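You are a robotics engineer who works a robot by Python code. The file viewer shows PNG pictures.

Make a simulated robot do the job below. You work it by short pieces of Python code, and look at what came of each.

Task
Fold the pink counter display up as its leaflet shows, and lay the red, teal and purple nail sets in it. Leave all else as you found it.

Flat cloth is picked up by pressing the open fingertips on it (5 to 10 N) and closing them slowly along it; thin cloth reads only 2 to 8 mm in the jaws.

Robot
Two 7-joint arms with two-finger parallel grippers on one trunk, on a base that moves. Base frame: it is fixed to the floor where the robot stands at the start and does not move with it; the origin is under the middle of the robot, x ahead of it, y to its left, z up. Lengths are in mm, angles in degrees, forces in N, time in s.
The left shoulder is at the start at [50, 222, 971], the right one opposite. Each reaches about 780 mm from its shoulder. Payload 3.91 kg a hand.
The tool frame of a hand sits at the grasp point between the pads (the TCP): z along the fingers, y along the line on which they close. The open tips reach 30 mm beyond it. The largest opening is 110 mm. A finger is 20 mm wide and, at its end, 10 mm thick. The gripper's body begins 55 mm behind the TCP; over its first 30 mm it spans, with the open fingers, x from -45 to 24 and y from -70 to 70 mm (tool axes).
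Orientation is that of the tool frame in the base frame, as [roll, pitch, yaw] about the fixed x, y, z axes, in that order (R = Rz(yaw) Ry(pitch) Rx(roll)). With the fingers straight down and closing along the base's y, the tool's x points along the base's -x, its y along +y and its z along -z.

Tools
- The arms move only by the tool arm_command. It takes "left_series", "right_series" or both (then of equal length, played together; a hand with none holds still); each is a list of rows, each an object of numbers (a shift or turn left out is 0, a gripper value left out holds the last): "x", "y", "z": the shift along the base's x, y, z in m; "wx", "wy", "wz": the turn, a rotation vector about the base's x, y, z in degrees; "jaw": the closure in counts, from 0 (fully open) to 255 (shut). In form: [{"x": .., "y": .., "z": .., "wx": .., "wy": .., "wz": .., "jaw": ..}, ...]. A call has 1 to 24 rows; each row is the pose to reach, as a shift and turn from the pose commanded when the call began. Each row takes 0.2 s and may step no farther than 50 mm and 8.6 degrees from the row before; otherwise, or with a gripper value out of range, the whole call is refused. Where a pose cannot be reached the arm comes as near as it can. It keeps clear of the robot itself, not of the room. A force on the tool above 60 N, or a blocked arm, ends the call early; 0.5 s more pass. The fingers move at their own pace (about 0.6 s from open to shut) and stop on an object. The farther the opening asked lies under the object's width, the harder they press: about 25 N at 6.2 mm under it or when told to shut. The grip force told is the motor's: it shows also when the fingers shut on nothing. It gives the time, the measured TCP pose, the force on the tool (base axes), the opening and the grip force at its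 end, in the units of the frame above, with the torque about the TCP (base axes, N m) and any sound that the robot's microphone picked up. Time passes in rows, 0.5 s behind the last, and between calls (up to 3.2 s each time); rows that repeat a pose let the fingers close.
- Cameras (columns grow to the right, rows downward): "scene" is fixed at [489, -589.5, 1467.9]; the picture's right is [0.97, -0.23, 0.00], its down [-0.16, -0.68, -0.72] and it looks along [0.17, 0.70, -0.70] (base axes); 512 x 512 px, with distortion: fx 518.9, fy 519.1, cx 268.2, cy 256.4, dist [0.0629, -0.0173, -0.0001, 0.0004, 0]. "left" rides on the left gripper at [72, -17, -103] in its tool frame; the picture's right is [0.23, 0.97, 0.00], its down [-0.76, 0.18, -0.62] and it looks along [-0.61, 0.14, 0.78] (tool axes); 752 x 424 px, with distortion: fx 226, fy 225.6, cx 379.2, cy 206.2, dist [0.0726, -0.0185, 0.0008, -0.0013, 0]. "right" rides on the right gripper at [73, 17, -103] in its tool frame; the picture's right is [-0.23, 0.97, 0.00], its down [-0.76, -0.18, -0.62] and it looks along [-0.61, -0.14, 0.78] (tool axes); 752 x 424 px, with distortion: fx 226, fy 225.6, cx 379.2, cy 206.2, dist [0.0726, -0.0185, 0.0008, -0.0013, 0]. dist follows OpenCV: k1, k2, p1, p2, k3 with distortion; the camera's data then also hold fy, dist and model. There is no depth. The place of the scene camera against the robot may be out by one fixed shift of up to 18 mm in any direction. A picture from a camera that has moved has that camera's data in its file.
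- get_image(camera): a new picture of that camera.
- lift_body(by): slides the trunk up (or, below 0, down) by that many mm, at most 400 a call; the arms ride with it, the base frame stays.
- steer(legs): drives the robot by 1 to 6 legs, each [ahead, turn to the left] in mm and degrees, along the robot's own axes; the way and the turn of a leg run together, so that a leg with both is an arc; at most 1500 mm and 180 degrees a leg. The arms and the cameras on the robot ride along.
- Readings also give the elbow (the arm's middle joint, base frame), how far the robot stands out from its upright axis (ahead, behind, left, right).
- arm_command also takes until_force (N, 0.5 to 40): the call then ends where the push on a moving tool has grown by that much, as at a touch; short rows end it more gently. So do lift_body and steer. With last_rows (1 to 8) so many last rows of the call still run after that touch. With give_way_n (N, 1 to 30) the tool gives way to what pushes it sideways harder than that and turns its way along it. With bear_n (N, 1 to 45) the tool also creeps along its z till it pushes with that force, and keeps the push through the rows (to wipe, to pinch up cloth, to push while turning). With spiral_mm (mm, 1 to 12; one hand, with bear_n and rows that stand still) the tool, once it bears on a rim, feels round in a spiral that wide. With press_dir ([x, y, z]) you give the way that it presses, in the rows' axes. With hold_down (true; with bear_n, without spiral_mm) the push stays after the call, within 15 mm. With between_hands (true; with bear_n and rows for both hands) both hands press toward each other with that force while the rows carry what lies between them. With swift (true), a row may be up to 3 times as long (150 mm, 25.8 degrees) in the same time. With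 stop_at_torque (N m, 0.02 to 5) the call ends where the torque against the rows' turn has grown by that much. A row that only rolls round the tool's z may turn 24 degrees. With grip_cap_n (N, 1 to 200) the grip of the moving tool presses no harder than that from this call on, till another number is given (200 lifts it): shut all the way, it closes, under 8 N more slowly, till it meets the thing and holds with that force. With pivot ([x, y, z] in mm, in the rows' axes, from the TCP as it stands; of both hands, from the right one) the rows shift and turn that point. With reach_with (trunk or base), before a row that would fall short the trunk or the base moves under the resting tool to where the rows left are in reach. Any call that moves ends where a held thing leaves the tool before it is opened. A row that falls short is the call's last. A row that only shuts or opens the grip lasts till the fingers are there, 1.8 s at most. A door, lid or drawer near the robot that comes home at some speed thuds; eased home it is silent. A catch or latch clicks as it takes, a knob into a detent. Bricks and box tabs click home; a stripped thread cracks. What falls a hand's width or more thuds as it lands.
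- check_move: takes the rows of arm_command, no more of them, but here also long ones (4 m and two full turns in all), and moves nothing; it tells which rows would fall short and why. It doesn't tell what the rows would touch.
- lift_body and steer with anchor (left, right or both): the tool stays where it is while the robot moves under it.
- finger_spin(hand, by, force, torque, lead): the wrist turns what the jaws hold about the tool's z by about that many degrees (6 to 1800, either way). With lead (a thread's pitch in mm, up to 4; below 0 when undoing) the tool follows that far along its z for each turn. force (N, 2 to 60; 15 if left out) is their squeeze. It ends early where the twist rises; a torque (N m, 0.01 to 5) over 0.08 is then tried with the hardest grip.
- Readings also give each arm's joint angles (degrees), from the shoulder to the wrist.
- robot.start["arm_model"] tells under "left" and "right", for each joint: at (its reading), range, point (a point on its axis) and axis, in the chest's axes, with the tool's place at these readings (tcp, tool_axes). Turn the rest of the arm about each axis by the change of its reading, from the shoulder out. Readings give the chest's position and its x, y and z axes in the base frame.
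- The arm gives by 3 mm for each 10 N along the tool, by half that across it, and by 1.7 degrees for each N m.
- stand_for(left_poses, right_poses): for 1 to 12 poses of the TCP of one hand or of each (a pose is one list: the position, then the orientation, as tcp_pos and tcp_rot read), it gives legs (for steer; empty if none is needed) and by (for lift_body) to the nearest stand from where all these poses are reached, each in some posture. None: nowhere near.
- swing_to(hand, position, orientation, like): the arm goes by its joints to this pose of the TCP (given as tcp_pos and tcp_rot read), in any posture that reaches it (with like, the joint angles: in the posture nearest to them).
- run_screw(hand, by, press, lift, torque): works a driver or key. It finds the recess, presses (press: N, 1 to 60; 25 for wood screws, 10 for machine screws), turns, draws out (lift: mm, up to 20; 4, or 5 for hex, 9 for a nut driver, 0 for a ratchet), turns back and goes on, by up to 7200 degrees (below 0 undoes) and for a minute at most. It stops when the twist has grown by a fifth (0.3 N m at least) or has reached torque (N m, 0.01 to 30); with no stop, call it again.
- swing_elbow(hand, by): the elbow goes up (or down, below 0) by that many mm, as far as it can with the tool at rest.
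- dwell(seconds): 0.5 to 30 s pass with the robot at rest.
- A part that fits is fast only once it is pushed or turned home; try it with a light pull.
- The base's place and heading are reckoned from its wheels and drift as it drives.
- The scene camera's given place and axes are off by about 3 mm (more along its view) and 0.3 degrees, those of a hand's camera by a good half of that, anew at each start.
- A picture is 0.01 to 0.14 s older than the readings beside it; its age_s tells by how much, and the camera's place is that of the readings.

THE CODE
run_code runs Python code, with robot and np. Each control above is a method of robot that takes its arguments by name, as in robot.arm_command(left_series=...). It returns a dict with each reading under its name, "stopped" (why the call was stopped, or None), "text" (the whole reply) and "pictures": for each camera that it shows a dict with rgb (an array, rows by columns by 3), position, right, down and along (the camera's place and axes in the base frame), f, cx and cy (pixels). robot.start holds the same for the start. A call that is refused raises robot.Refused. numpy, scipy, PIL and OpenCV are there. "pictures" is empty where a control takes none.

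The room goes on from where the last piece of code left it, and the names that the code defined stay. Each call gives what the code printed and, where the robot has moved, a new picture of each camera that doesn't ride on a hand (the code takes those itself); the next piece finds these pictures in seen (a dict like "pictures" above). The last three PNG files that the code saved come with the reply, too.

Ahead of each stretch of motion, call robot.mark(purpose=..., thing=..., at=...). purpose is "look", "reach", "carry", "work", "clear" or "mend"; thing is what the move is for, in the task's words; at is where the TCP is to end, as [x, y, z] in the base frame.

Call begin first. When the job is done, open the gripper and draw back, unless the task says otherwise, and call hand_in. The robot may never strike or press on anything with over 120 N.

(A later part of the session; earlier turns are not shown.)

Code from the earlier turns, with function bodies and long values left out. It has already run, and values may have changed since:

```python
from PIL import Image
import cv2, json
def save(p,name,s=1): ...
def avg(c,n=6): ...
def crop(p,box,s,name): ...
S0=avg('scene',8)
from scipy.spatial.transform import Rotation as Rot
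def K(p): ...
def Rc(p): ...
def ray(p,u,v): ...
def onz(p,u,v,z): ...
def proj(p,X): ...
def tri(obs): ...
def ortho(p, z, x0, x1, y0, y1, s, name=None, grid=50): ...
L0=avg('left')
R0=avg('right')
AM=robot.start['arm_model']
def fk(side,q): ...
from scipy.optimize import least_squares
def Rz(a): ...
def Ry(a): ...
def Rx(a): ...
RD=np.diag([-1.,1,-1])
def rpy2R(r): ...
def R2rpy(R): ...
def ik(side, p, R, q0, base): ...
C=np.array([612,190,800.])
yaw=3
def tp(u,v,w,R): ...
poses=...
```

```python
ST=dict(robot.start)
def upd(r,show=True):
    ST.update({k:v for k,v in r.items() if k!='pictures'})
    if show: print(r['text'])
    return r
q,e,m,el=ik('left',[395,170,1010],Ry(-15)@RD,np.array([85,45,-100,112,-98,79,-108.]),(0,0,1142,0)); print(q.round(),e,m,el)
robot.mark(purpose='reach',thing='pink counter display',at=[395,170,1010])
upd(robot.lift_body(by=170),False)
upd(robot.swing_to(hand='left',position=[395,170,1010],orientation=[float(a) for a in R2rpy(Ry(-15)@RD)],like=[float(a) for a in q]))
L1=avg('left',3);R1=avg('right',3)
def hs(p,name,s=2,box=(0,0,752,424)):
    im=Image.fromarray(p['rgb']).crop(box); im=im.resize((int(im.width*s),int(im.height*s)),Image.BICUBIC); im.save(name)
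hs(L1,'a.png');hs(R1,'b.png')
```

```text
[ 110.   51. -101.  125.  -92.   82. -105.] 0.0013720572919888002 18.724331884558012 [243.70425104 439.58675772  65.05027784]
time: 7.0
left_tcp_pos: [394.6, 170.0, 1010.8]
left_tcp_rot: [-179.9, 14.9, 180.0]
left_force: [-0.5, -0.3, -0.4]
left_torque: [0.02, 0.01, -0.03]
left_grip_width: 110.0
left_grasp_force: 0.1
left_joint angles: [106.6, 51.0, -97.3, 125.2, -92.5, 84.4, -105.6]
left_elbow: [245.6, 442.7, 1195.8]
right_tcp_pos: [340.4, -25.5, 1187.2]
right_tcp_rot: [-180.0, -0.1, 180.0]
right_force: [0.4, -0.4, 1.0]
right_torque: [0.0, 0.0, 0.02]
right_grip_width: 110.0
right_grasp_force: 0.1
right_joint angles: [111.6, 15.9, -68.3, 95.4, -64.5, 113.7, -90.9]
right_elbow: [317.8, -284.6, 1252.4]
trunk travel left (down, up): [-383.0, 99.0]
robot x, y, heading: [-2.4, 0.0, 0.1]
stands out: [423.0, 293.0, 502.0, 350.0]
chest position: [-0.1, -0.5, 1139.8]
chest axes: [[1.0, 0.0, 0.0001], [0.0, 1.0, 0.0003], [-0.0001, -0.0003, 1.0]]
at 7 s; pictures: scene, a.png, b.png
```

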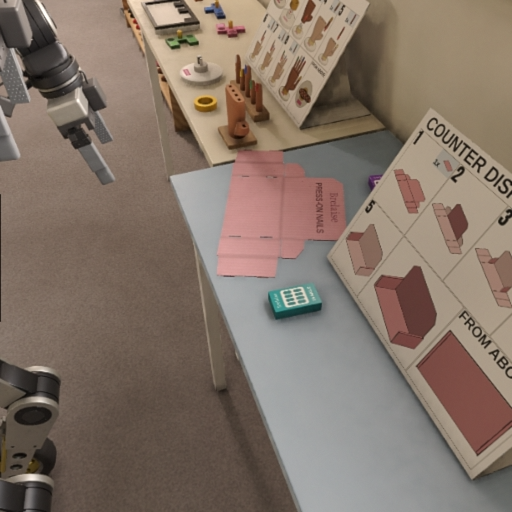

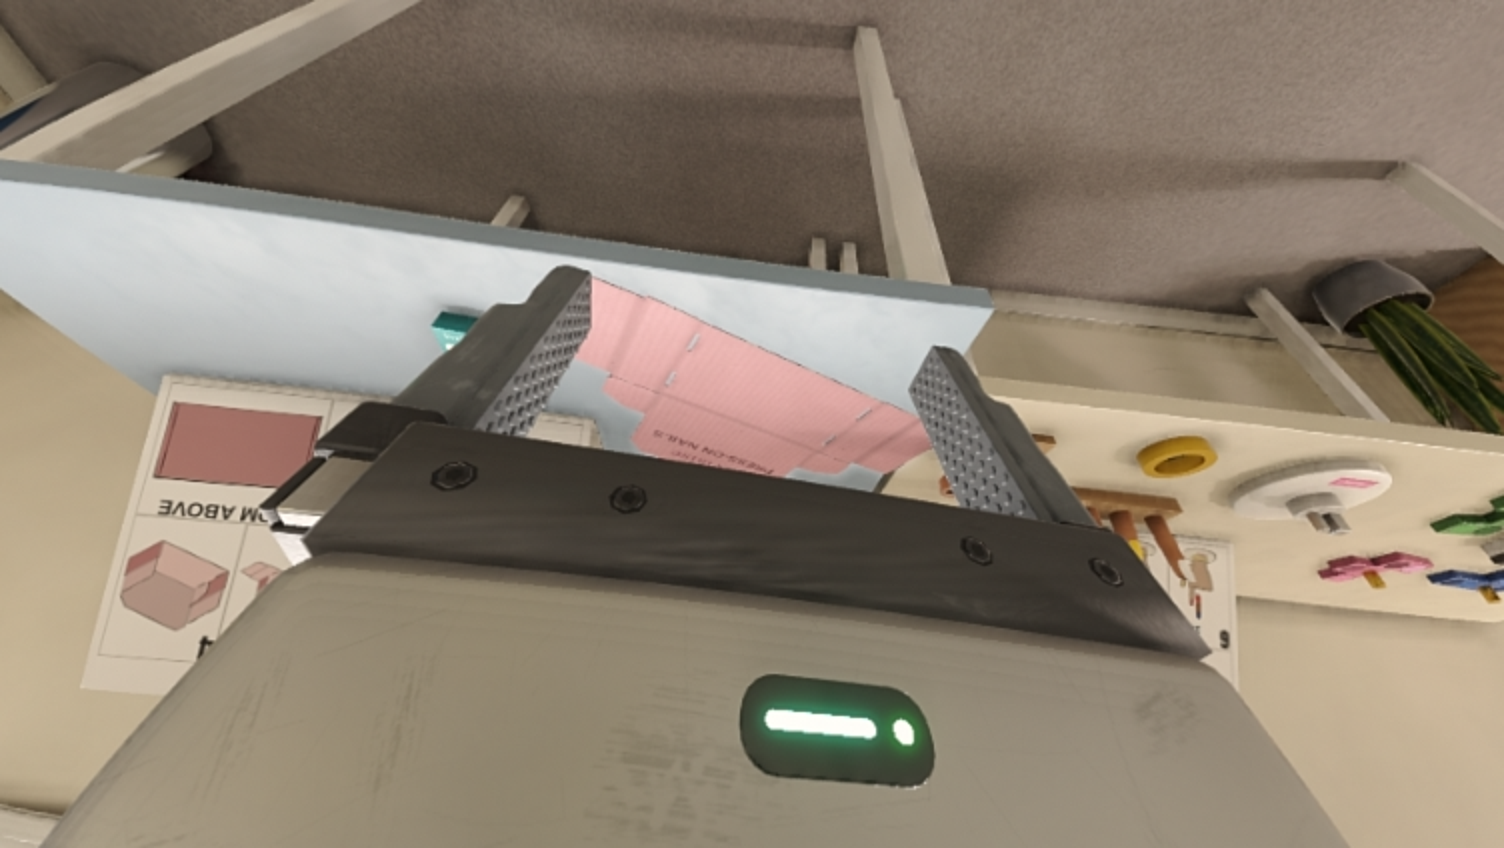

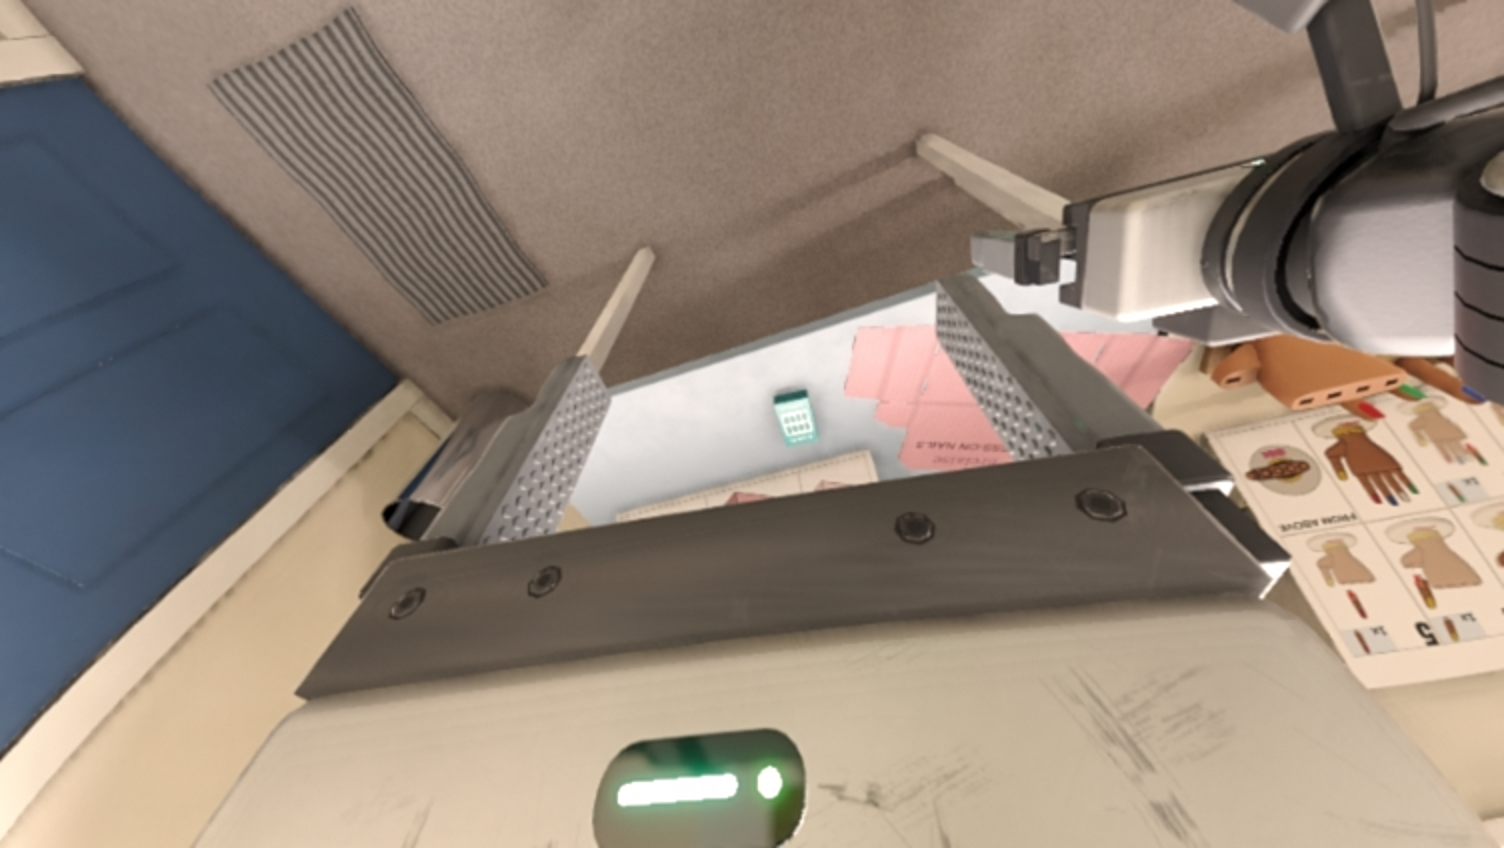

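```python
im=Image.fromarray(L1['rgb']).crop((35,180,175,355)).rotate(180).resize((840,1050),Image.BICUBIC); im.save('c.png')
def simlegs(legs,x=0,y=0,h=0):
    for d,t in legs:
        for i in range(100):
            h+=t/200; x+=d/100*np.cos(np.radians(h)); y+=d/100*np.sin(np.radians(h)); h+=t/200
    return x,y,h
legs=[[160,68],[155,-65]]; print(simlegs(legs))
robot.mark(purpose='reach',thing='pink counter display',at=[625,358,1010])
upd(robot.steer(legs=legs))
L2=avg('left',3);R2=avg('right',3)
def hs(p,name,s=2,box=(0,0,752,424)):
    im=Image.fromarray(p['rgb']).crop(box); im=im.resize((int(im.width*s),int(im.height*s)),Image.BICUBIC); im.save(name)
hs(L2,'a.png');hs(R2,'b.png')
```

```text
(np.float64(244.52743305034775), np.float64(169.57174222593815), 3.000000000000078)
time: 13.3
left_tcp_pos: [628.3, 355.0, 1010.0]
left_tcp_rot: [-179.8, 14.8, -177.3]
left_force: [-0.2, -0.3, -0.8]
left_torque: [-0.05, -0.03, 0.0]
left_grip_width: 110.0
left_grasp_force: 0.0
left_joint angles: [106.4, 51.0, -97.1, 125.1, -92.5, 84.5, -105.8]
left_elbow: [467.0, 619.4, 1198.0]
right_tcp_pos: [583.0, 157.0, 1189.0]
right_tcp_rot: [180.0, 0.0, -177.5]
right_force: [0.0, -0.6, 0.0]
right_torque: [-0.02, 0.0, 0.02]
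right_grip_width: 110.0
right_grasp_force: 0.0
right_joint angles: [111.6, 16.0, -68.2, 95.5, -64.5, 113.7, -90.8]
right_elbow: [574.0, -105.8, 1254.0]
trunk travel left (down, up): [-383.0, 100.0]
robot x, y, heading: [246.2, 169.0, 2.6]
stands out: [423.0, 293.0, 503.0, 349.0]
chest position: [241.1, 167.0, 1140.0]
chest axes: [[0.999, 0.0456, 0.0002], [-0.0456, 0.999, -0.0003], [-0.0002, 0.0003, 1.0]]
at 13 s; pictures: scene, c.png, a.png, b.png
```

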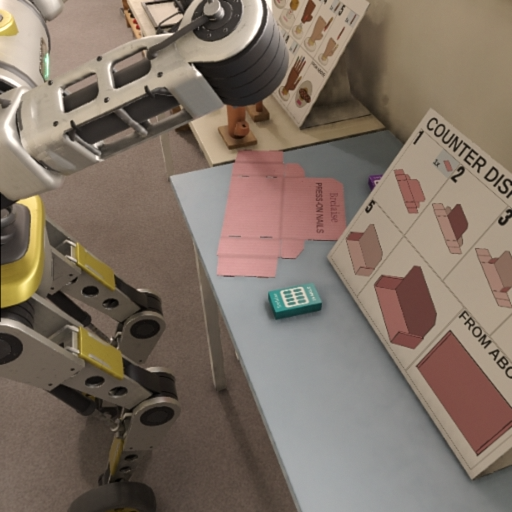

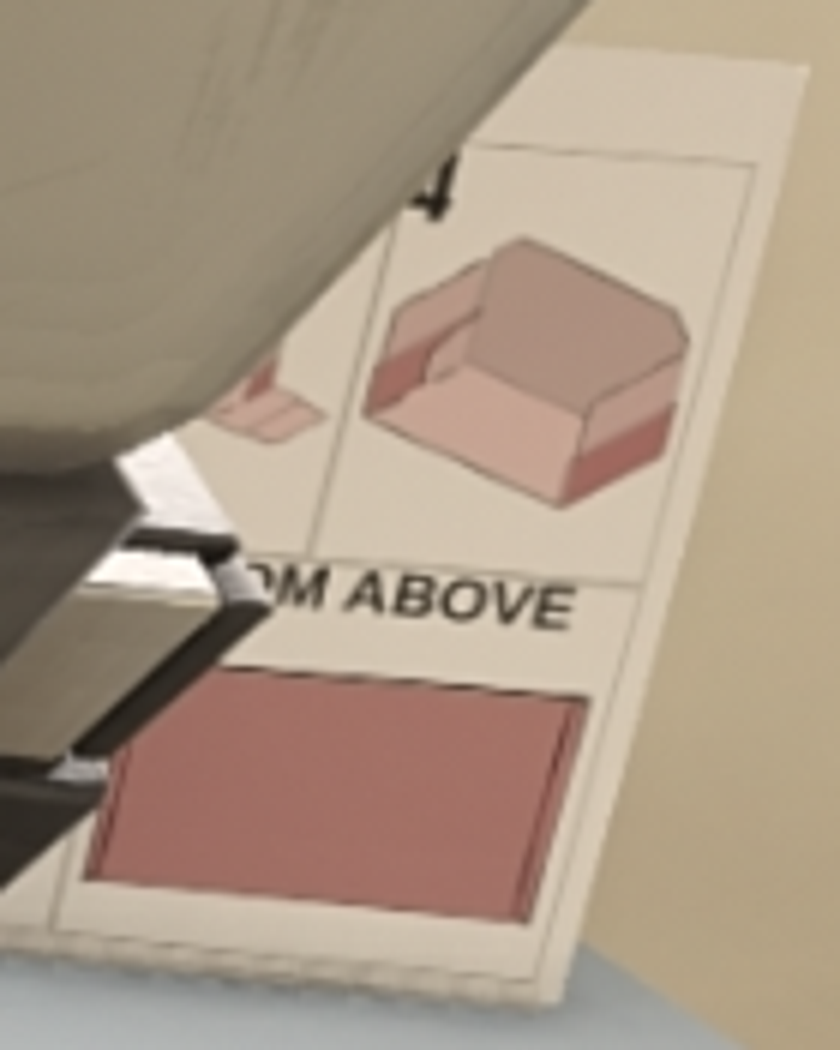

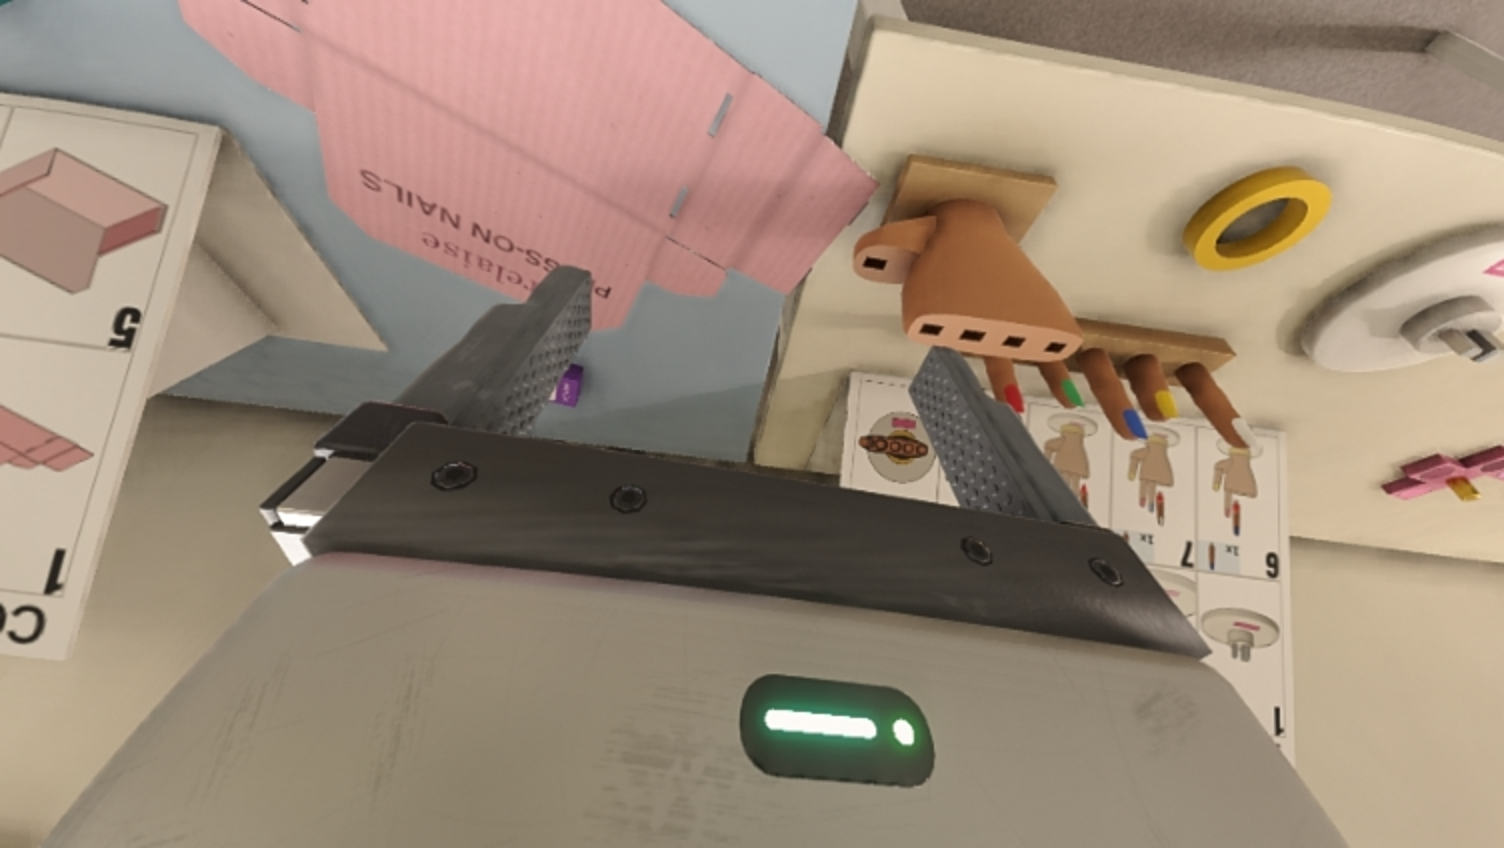

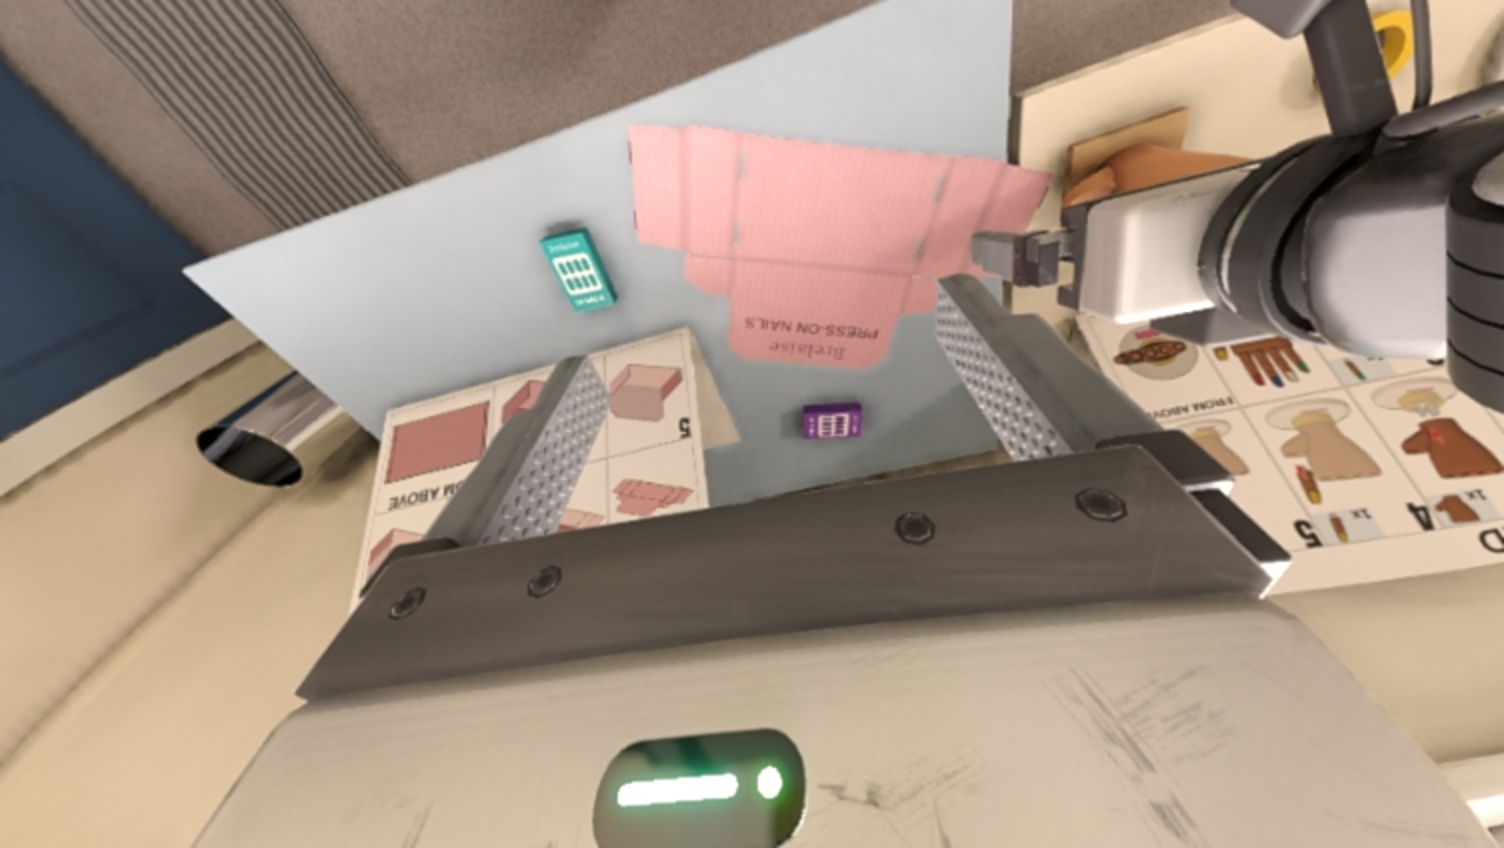

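```python
crop(S0,(110,0,390,170),5,'a.png')
a=ortho(R2,800,450,1200,-550,600,0.65);b=ortho(L2,800,450,1200,-550,600,0.65);c=ortho(L1,800,450,1200,-550,600,0.65);d=ortho(S0,800,450,1200,-550,600,0.65)
Image.fromarray(np.vstack([np.hstack([a,b]),np.hstack([c,d])])).save('b.png')
```

```text
at 13 s; pictures: a.png, b.png
```

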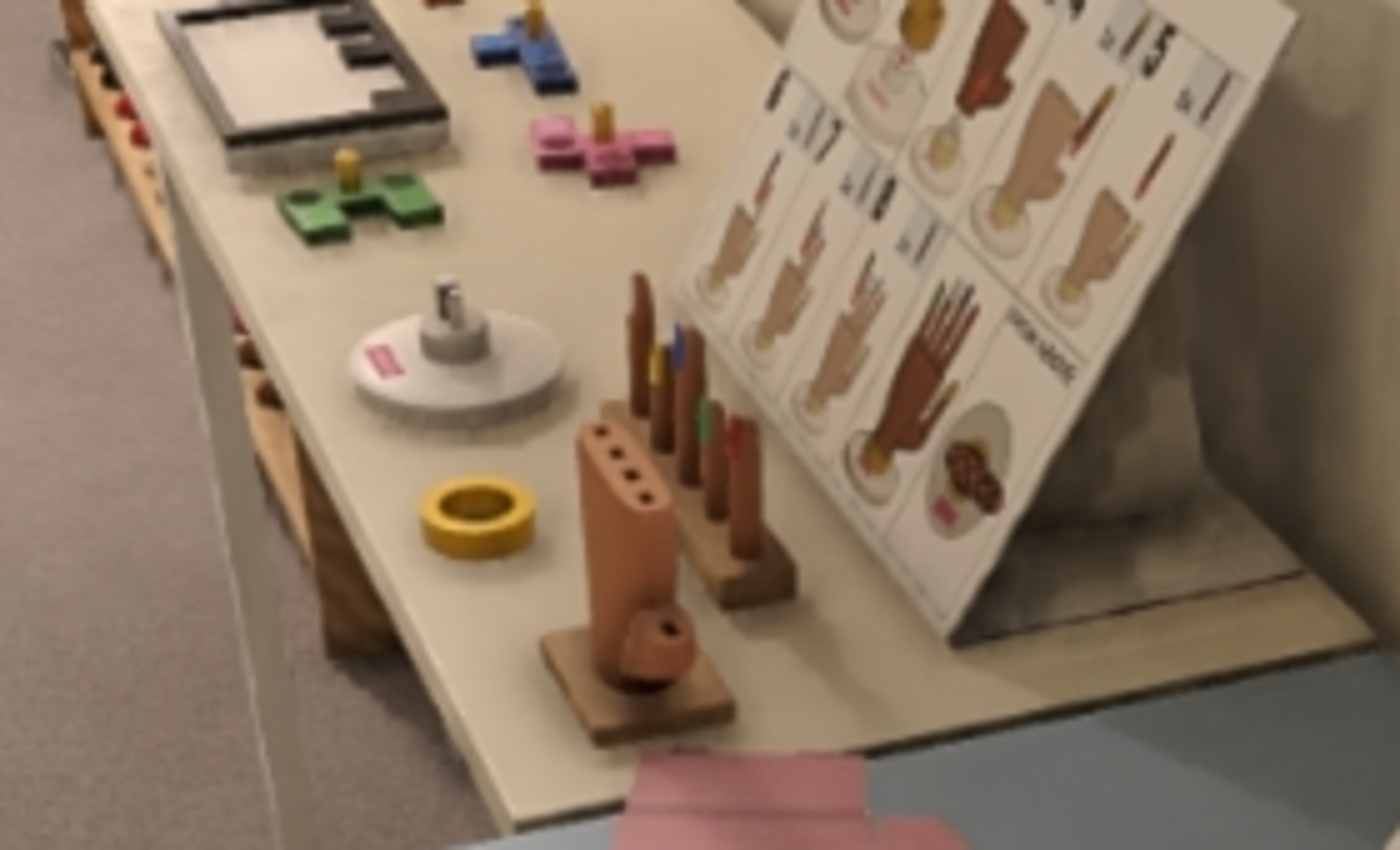

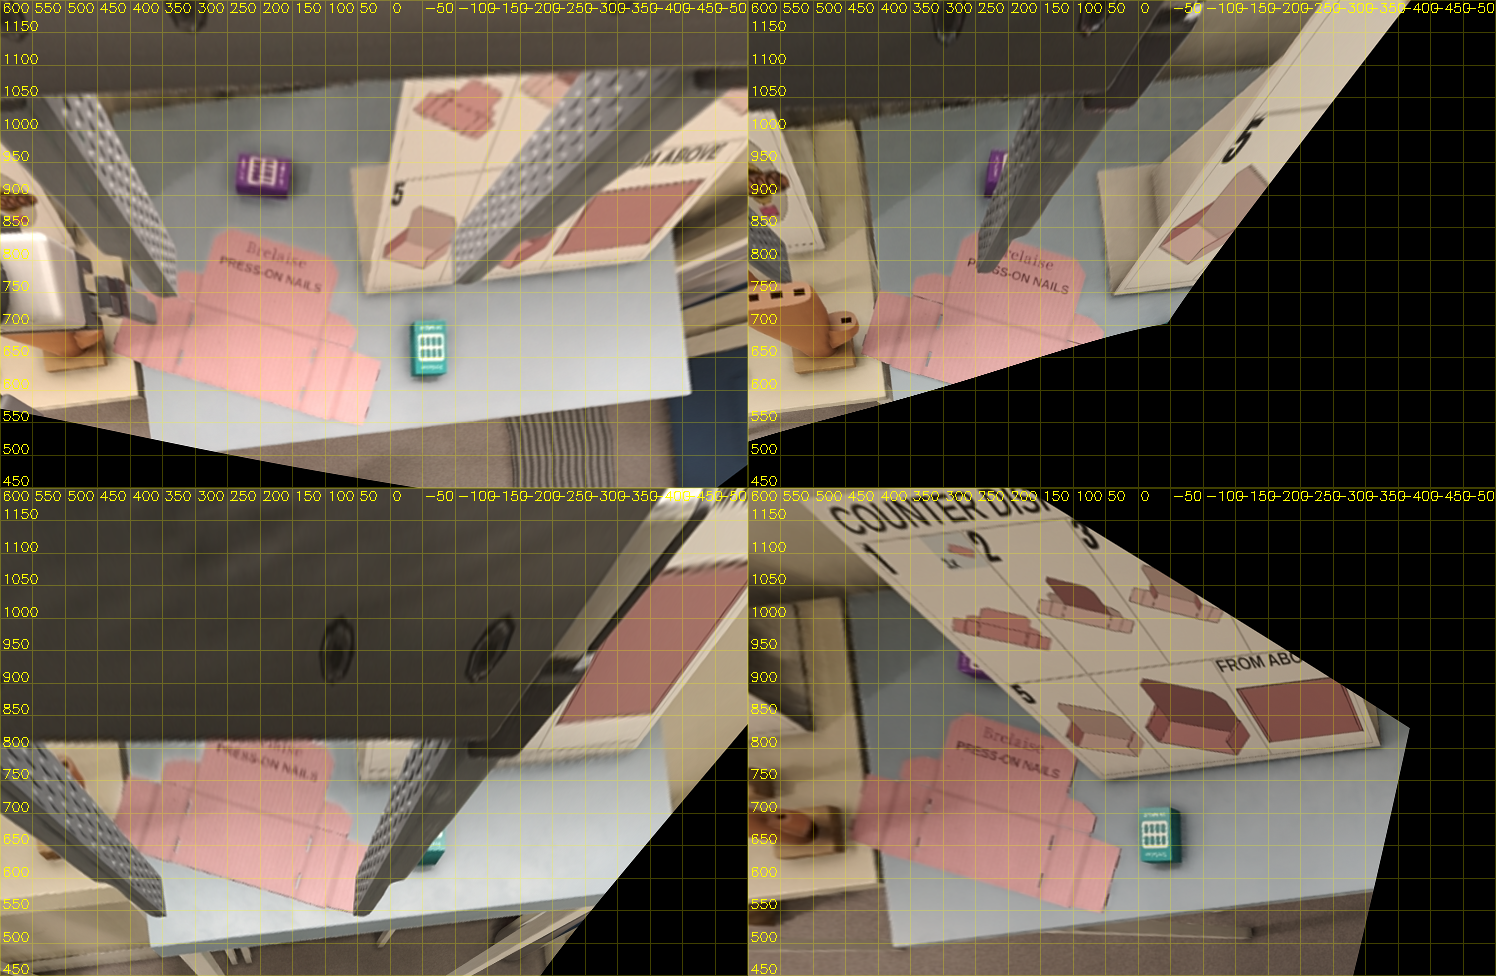

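```python
def orthoB(p,B,w,u0,u1,v0,v1,s,name=None,grid=10):
    # B=(x,y,z,yaw) blank frame; up=+u, left=+v
    us=np.arange(u1,u0,-1/s); vs=np.arange(v1,v0,-1/s); V,U=np.meshgrid(vs,us)
    X=np.stack([U.ravel(),V.ravel(),np.full(U.size,w)],1)@Rz(B[3]).T+np.array(B[:3])
    uv=proj(p,X).astype(np.float32)
    im=cv2.remap(p['rgb'],uv[:,0].reshape(U.shape),uv[:,1].reshape(U.shape),cv2.INTER_CUBIC)
    if grid:
        ov=im.copy()
        for x in range(int(np.ceil(u0/grid))*grid,int(u1)+1,grid):
            r=int(round((u1-x)*s)); cv2.line(ov,(0,r),(im.shape[1],r),(0,0,255) if x%50==0 else (255,255,255),1)
        for y in range(int(np.ceil(v0/grid))*grid,int(v1)+1,grid):
            c=int(round((v1-y)*s)); cv2.line(ov,(c,0),(c,im.shape[0]),(0,0,255) if y%50==0 else (255,255,255),1)
        im=cv2.addWeighted(im,0.8,ov,0.2,0)
        for x in range(int(np.ceil(u0/50))*50,int(u1)+1,50): cv2.putText(im,str(x),(2,int((u1-x)*s)-2),0,0.45,(0,0,255),1)
        for y in range(int(np.ceil(v0/50))*50,int(v1)+1,50): cv2.putText(im,str(y),(int((v1-y)*s)+2,12),0,0.45,(0,0,255),1)
    if name: Image.fromarray(im).save(name)
    return im
B=[651,227,800,-16.2]
orthoB(L2,B,2,-80,200,-220,220,3.4,'a.png');orthoB(R2,B,2,-80,200,-220,220,3.4,'b.png');orthoB(S0,B,2,-80,200,-220,220,3.4,'c.png');
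```

```text
at 13 s; pictures: a.png, b.png, c.png
```

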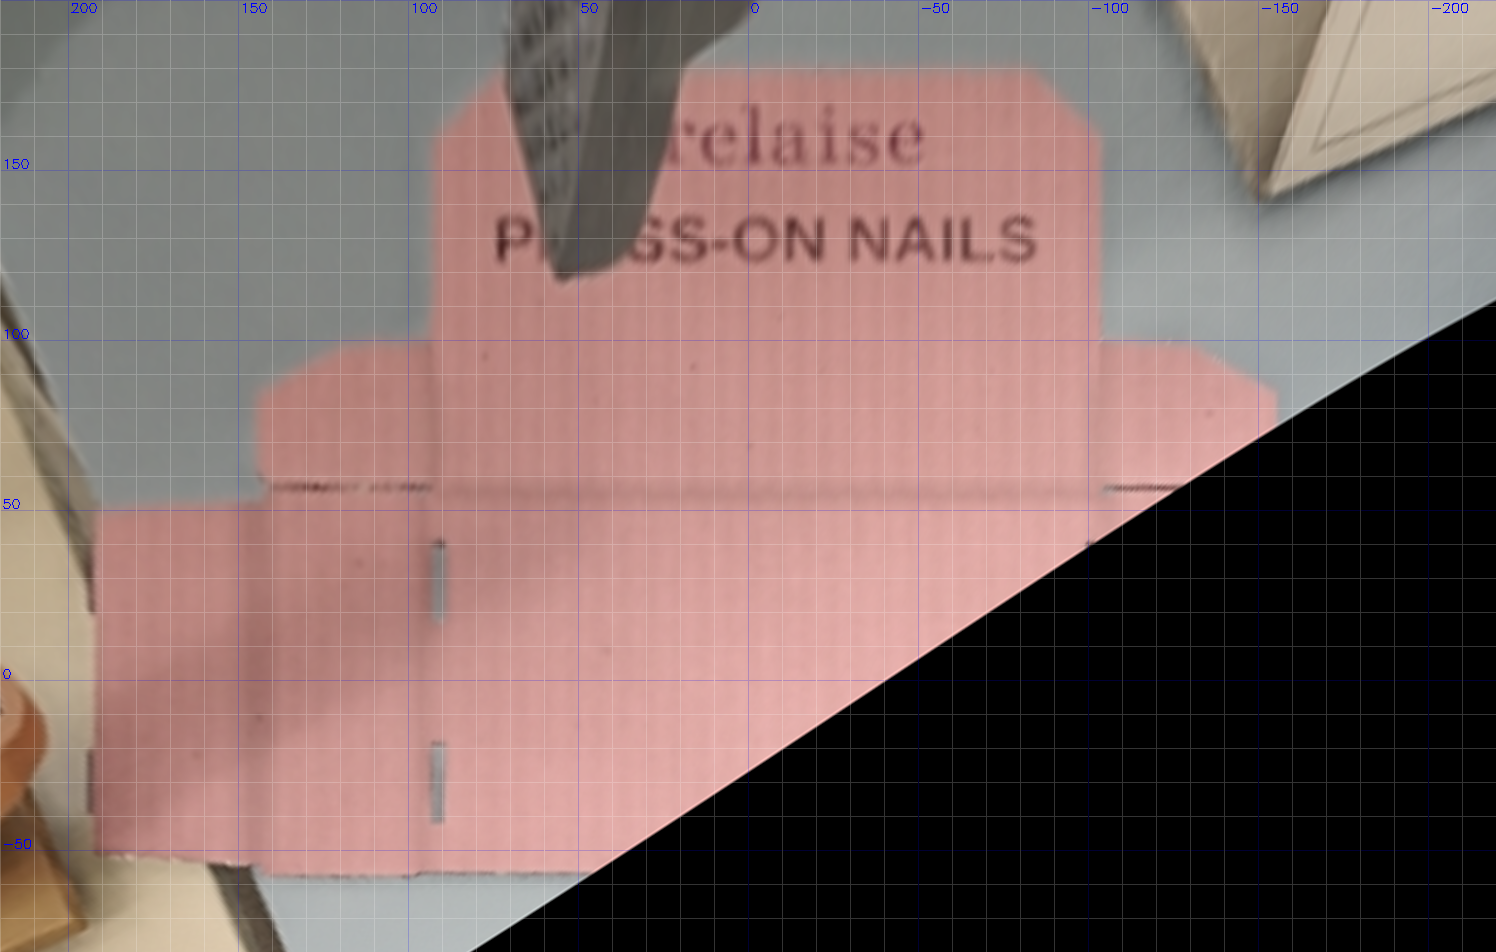

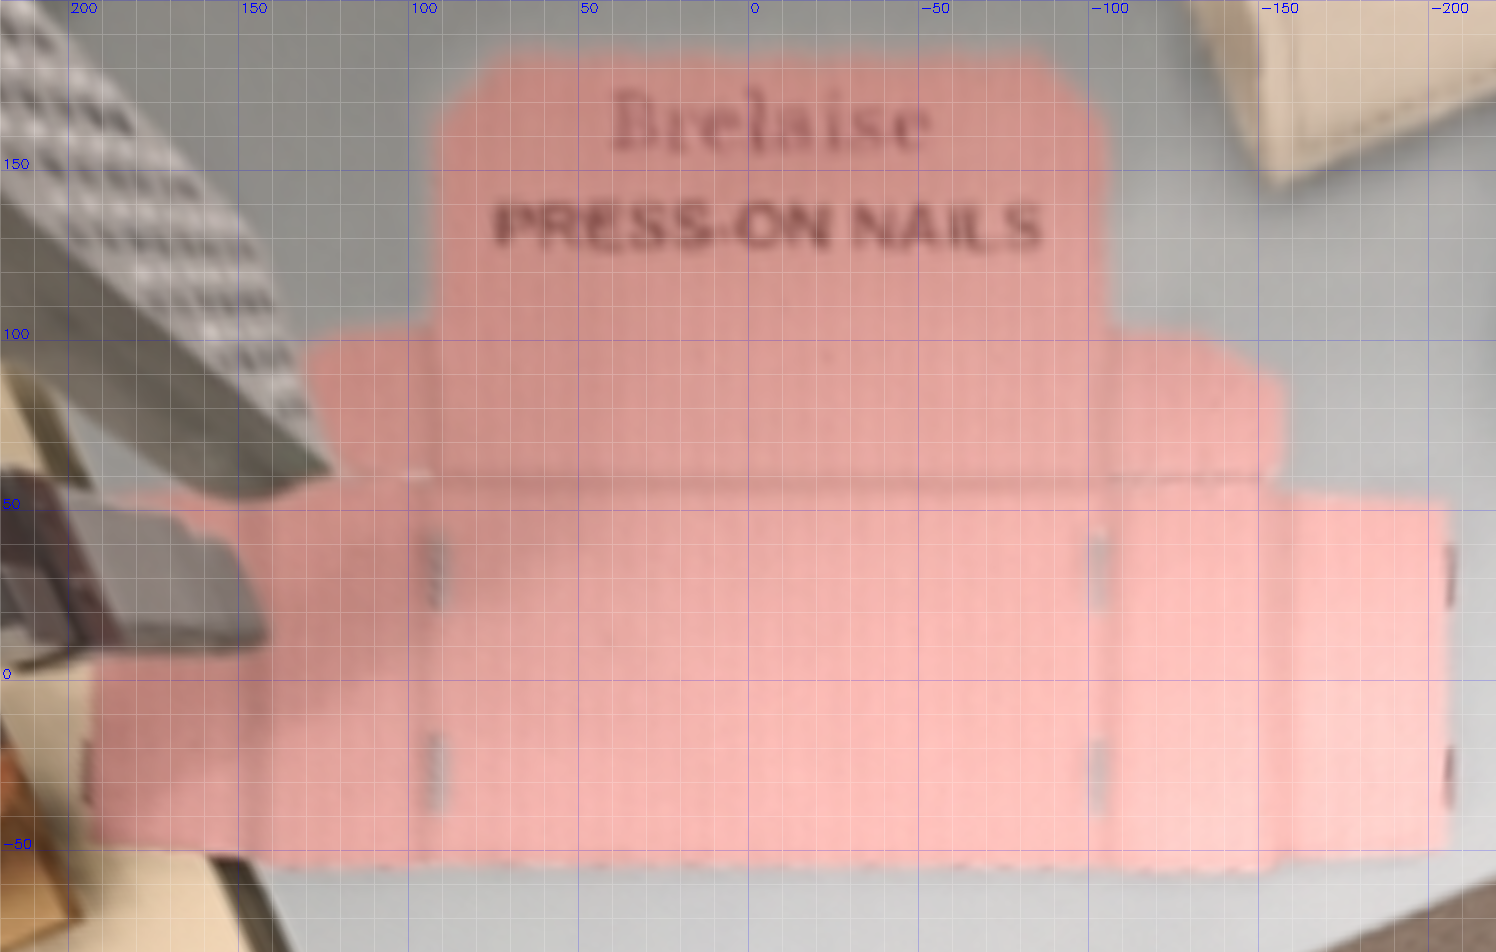

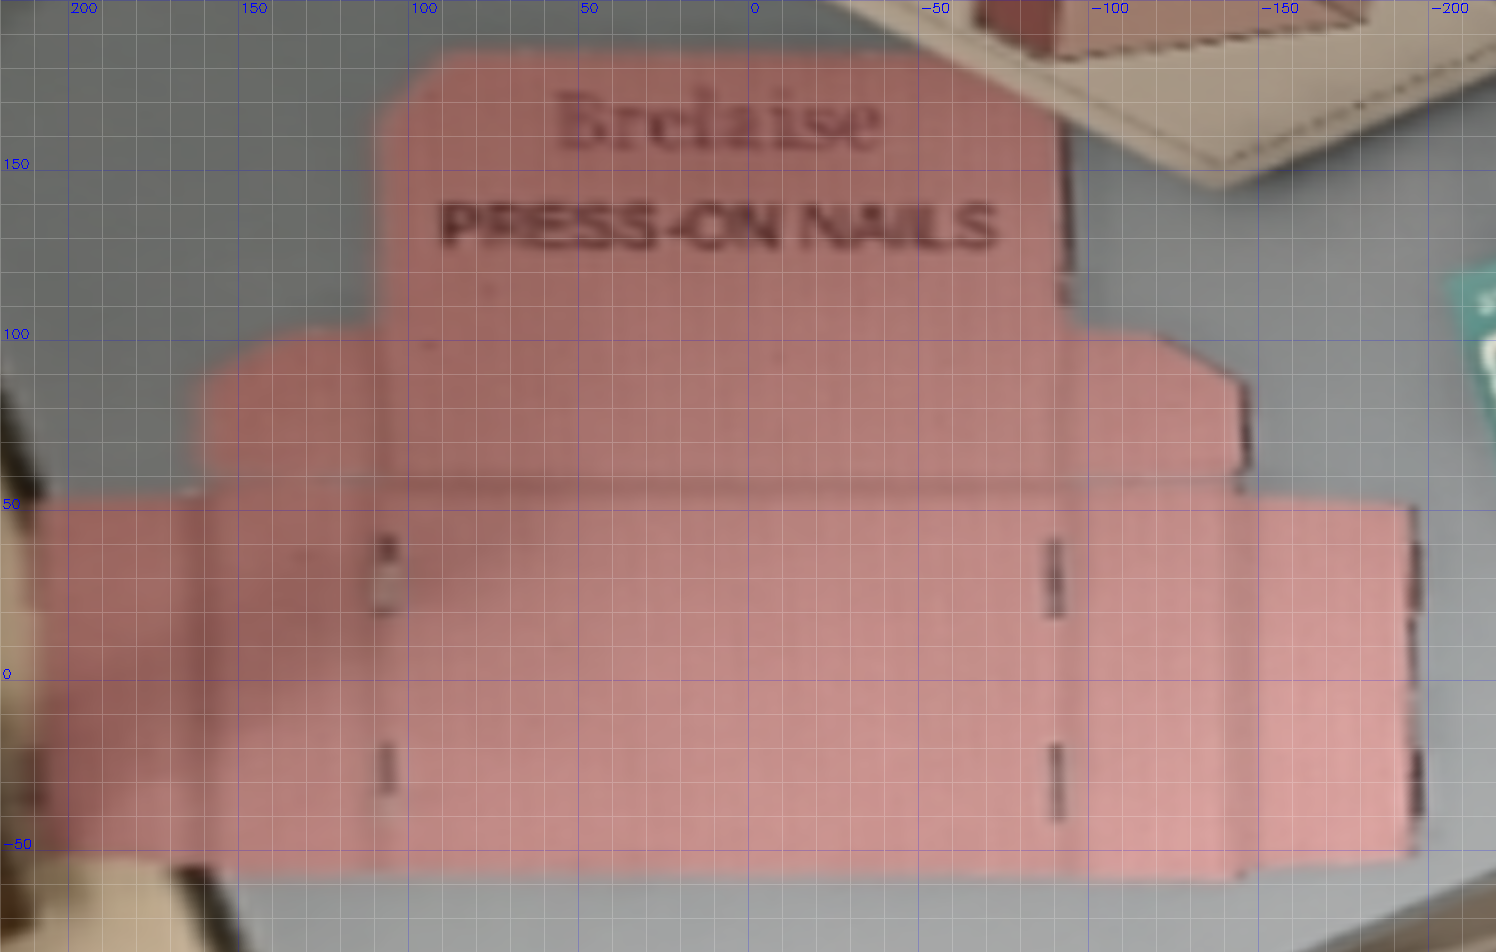

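```python
from scipy.interpolate import PchipInterpolator
def cur(side): return np.array(ST[side+'_tcp_pos'],float), rpy2R(ST[side+'_tcp_rot'])
def jaw(w): return float(np.clip(255*(1-w/110),0,255))
def mkrow(p,R,p0,R0,w=None):
    d=(np.array(p)-p0)/1000; rv=Rot.from_matrix(R@R0.T).as_rotvec(degrees=True)
    r=dict(x=float(d[0]),y=float(d[1]),z=float(d[2]),wx=float(rv[0]),wy=float(rv[1]),wz=float(rv[2]))
    if w is not None: r['jaw']=jaw(w)
    return r
def path(side,wps,n=None,step=32,astep=6.0,start=None):
    # wps: list of (pos,R,width or None); smooth path with ease in/out
    p0,R0=start if start is not None else cur(side)
    w0=ST[side+'_grip_width']; use=any(len(w)>2 and w[2] is not None for w in wps)
    V=[np.r_[p0,0,0,0,w0]]
    for w in wps:
        if len(w)>2 and w[2] is not None: w0=w[2]
        V.append(np.r_[w[0],Rot.from_matrix(w[1]@R0.T).as_rotvec(degrees=True),w0])
    V=np.array(V); D=np.diff(V,axis=0)
    c=np.maximum.reduce([np.linalg.norm(D[:,:3],axis=1)/step,np.linalg.norm(D[:,3:6],axis=1)/astep,np.abs(D[:,6])/30,np.full(len(D),.2)])
    s=np.r_[0,np.cumsum(c)]; f=PchipInterpolator(s,V)
    if n is None: n=int(min(24,max(2,np.ceil(s[-1])+2)))
    k=np.minimum(np.minimum(np.arange(n)+1,n-np.arange(n))/2.5,1); t=np.cumsum(k)/k.sum()*s[-1]
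    return [mkrow(v[:3],Rot.from_rotvec(v[3:6],degrees=True).as_matrix()@R0,p0,R0,v[6] if use else None) for v in f(t)]
def brief(r):
    print('t',r['time'],'stopped:',r['stopped'])
    for s in ('left','right'): print(' ',s,r[s+'_tcp_pos'],r[s+'_tcp_rot'],'F',r[s+'_force'],'T',r[s+'_torque'],'w',r[s+'_grip_width'],r[s+'_grasp_force'],'q',np.round(r[s+'_joint angles']).astype(int).tolist())
    known=set(robot.start.keys())
    for l in r['text'].split('\n'):
        if l.split(':')[0] not in known: print('  >>',l)
def cmd(**k):
    r=upd(robot.arm_command(**k),False); brief(r); return r
def go(side,wps,n=None,step=32,astep=6.0,**k): return cmd(**{side+'_series':path(side,wps,n,step,astep)},**k)
def Bp(B,u,v,w): return np.array(B[:3],float)+Rz(B[3])@np.array([u,v,w],float)
def toB(B,p): return Rz(B[3]).T@(np.array(p,float)-np.array(B[:3],float))
def tipB(B,u,v,w,R,off=(0,0,30)):
    R=Rz(B[3])@R; return Bp(B,u,v,w)-R@np.array(off,float),R
def mark(purpose,thing,p): robot.mark(purpose=purpose,thing=thing,at=[float(round(a,1)) for a in p])
B=[649.5,221.7,800,-16.2]; B1=[608.5,210,800,5]
RH=Rz(8)@Ry(-40)@RD
pa,Ra=tipB(B,-8,-30,20,RH,(10,0,30)); pb,Rb=tipB(B1,-8,-30,2,RH,(10,0,30))
print(pa,pb)
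rows=path('right',[(pa,Ra,60)])
print(len(rows),robot.check_move(right_series=rows+[mkrow(pb,Rb,*cur('right'))])['text'])
base=(241.1,167,1140,2.6)
for p,R in((pa,Ra),(pb,Rb)): print(ik('right',p,R,np.array(ST['right_joint angles']),base))
```

```text
[621.94356622 196.7809206  849.40920939] [591.81983229 176.80226565 831.40920939]
13 every row is in reach
(array([  90.84173847,   -0.48331007, -120.05260503,  111.25490235,
       -132.7487197 ,   87.93271683,  -46.23038714]), np.float64(0.003324898034926434), np.float64(22.516689933749674), array([ 347.54615372, -202.46017583,   -5.6277317 ]))
(array([  88.07617615,    8.81918993, -125.427122  ,  123.78471281,
       -150.83414018,   81.18903726,  -56.66262774]), np.float64(0.008866854771435098), np.float64(13.165859824439224), array([ 345.99924345, -251.80042946,  -21.52501976]))
at 13 s; pictures: scene
```

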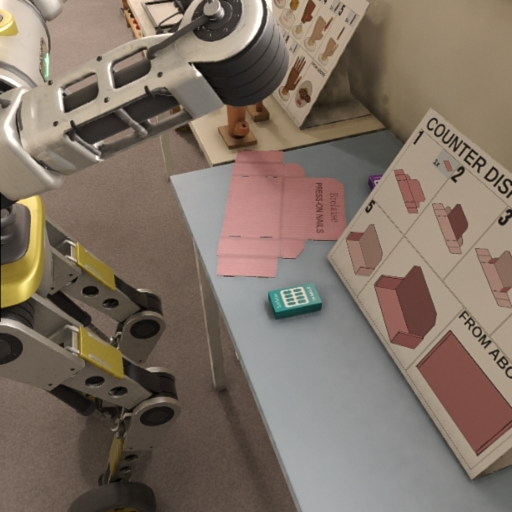

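```python
mark('reach','pink counter display',pa-[0,0,18])
cmd(right_series=rows)
R3=avg('right',3);L3=avg('left',3)
hs(R3,'a.png');hs(L3,'b.png')
```

```text
t 16.4 stopped: None
  left [628.7, 354.6, 1010.0] [-179.8, 14.8, -177.3] F [0.5, -1.0, 1.2] T [0.0, -0.02, -0.01] w 110.0 0.1 q [106, 51, -97, 125, -93, 84, -106]
  right [621.1, 195.8, 849.0] [179.8, 40.1, 171.9] F [0.2, 0.9, -0.4] T [-0.01, -0.02, 0.0] w 59.0 0.0 q [91, -1, -121, 112, -133, 87, -45]
  >> right joints allow a turn about the tool's z of: [250.0, -140.0]
at 16 s; pictures: scene, a.png, b.png
```

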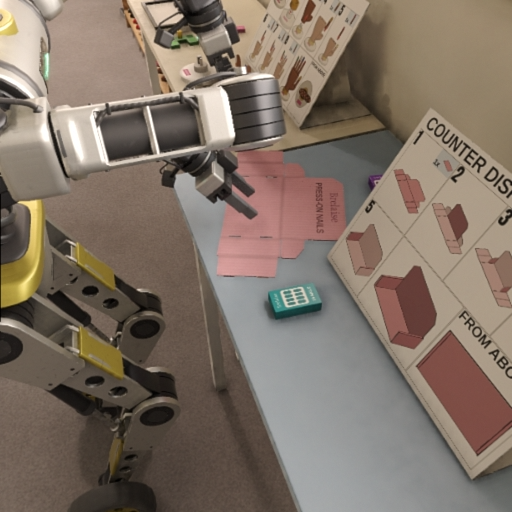

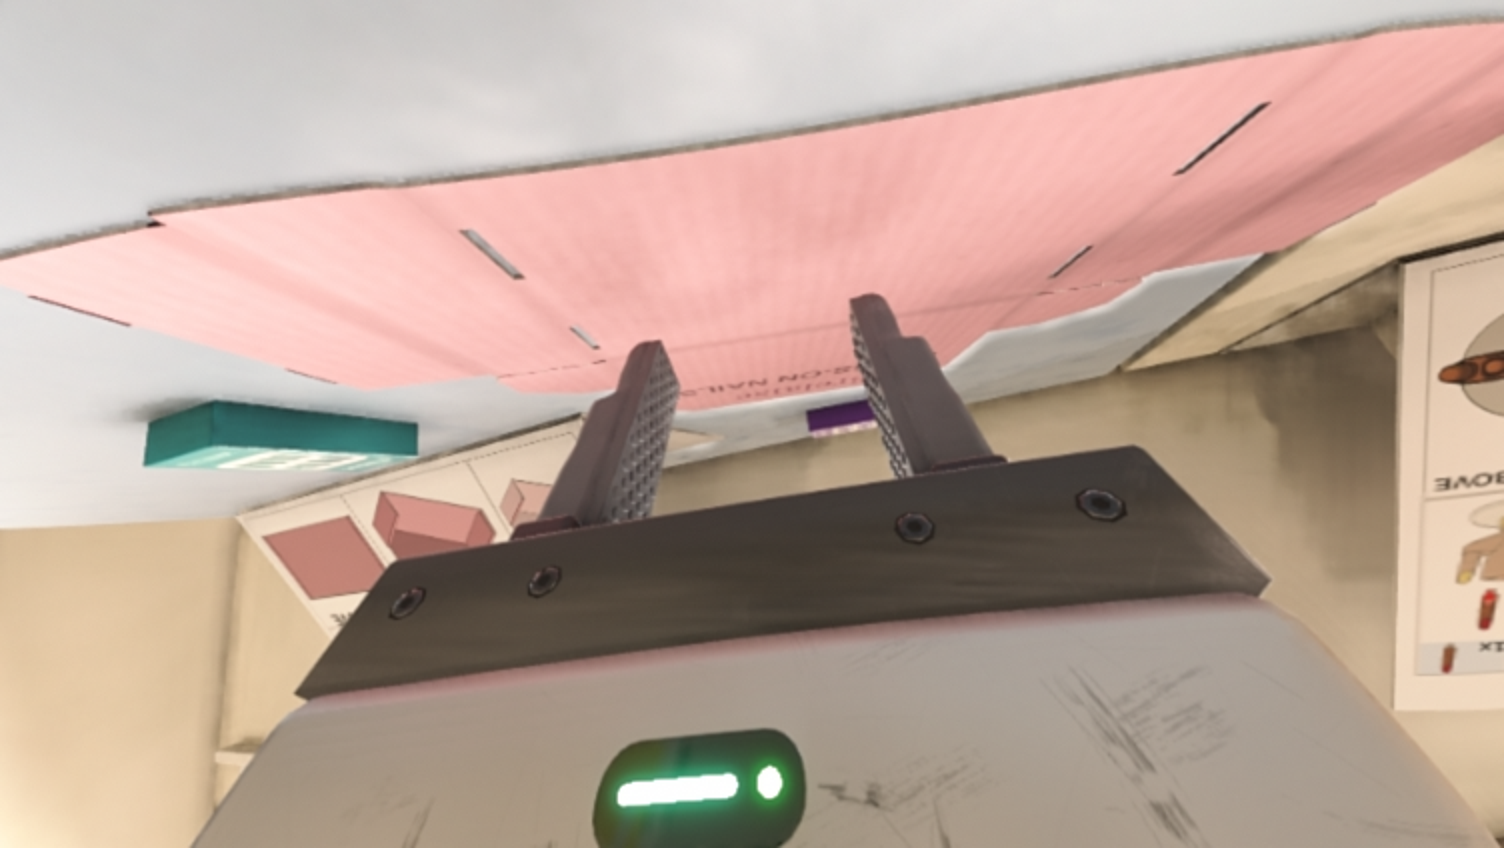

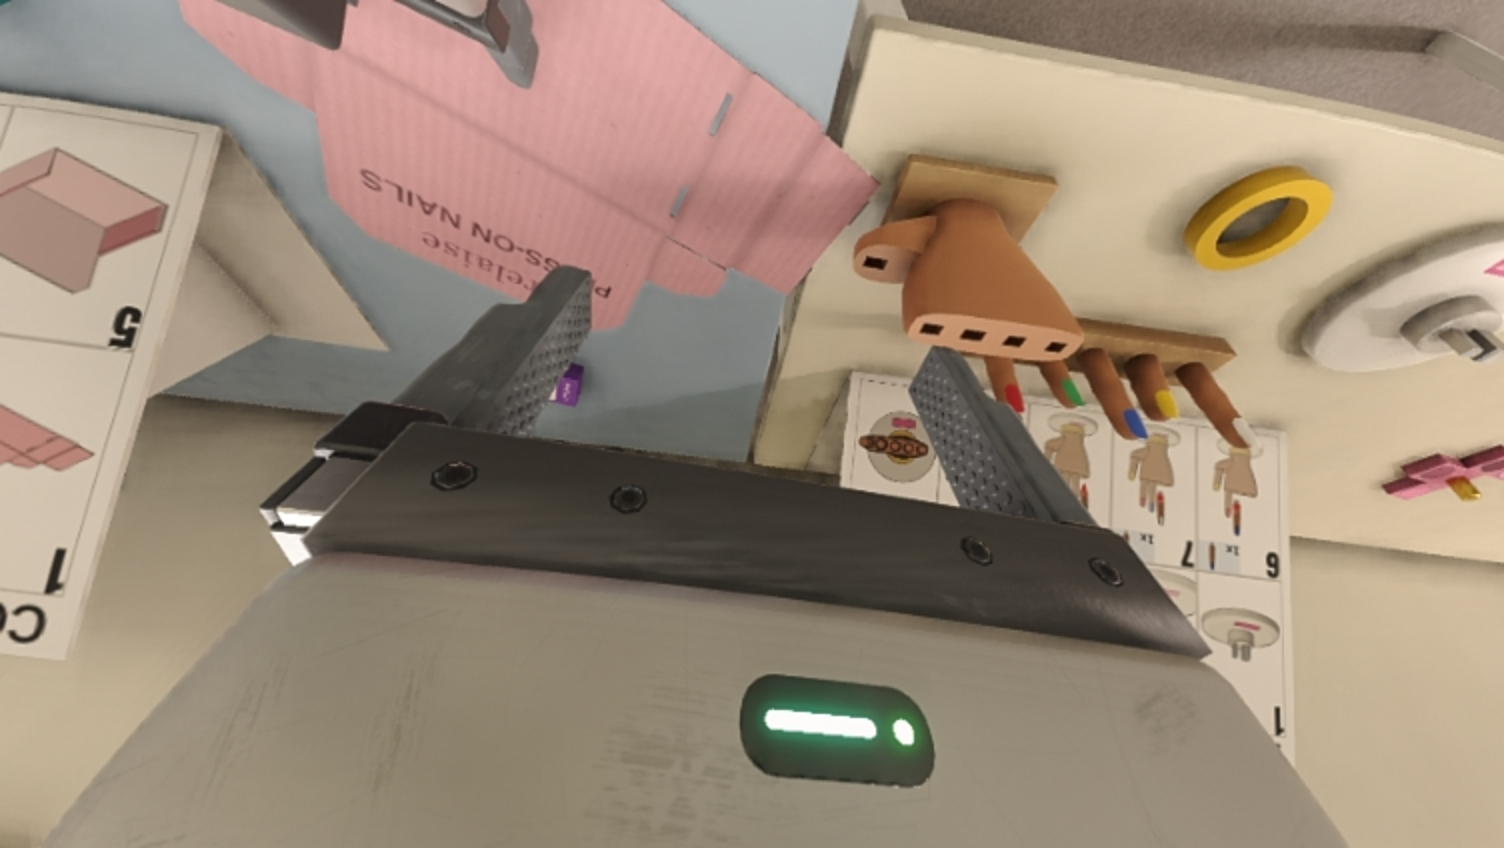

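```python
r=cmd(right_series=[dict(z=-z/1000) for z in (4,8,11,13,15,16.5,18,19.5,21,22.5,24,25.5)],until_force=3)
p,R=cur('right'); print('tip',p+R@[10,0,30])
R4=avg('right',3)
orthoB(R4,B,2,-80,200,-220,220,3.4,'a.png');orthoB(R3,B,2,-80,200,-220,220,3.4,'b.png');
```

```text
t 18.8 stopped: stopped in row 9 (right hand): the force on the tool changed by as much as was asked; the commanded pose now lies on the row's line, as far along as the tool got
  left [628.6, 354.6, 1010.0] [-179.8, 14.8, -177.3] F [-0.4, -0.2, -0.1] T [0.02, 0.02, 0.0] w 110.0 0.1 q [106, 51, -97, 125, -93, 84, -106]
  right [620.0, 194.7, 831.2] [179.8, 40.1, 172.0] F [-0.6, -0.1, 0.8] T [-0.02, -0.01, 0.01] w 59.0 0.3 q [89, -2, -123, 110, -135, 86, -44]
  >> right joints allow a turn about the tool's z of: [240.0, -140.0]
  >> stopped in row 9 (right hand): the force on the tool changed by as much as was asked; the commanded pose now lies on the row's line, as far along as the tool got
tip [631.57533706 193.17894115 801.81126148]
at 19 s; pictures: scene, a.png, b.png
```

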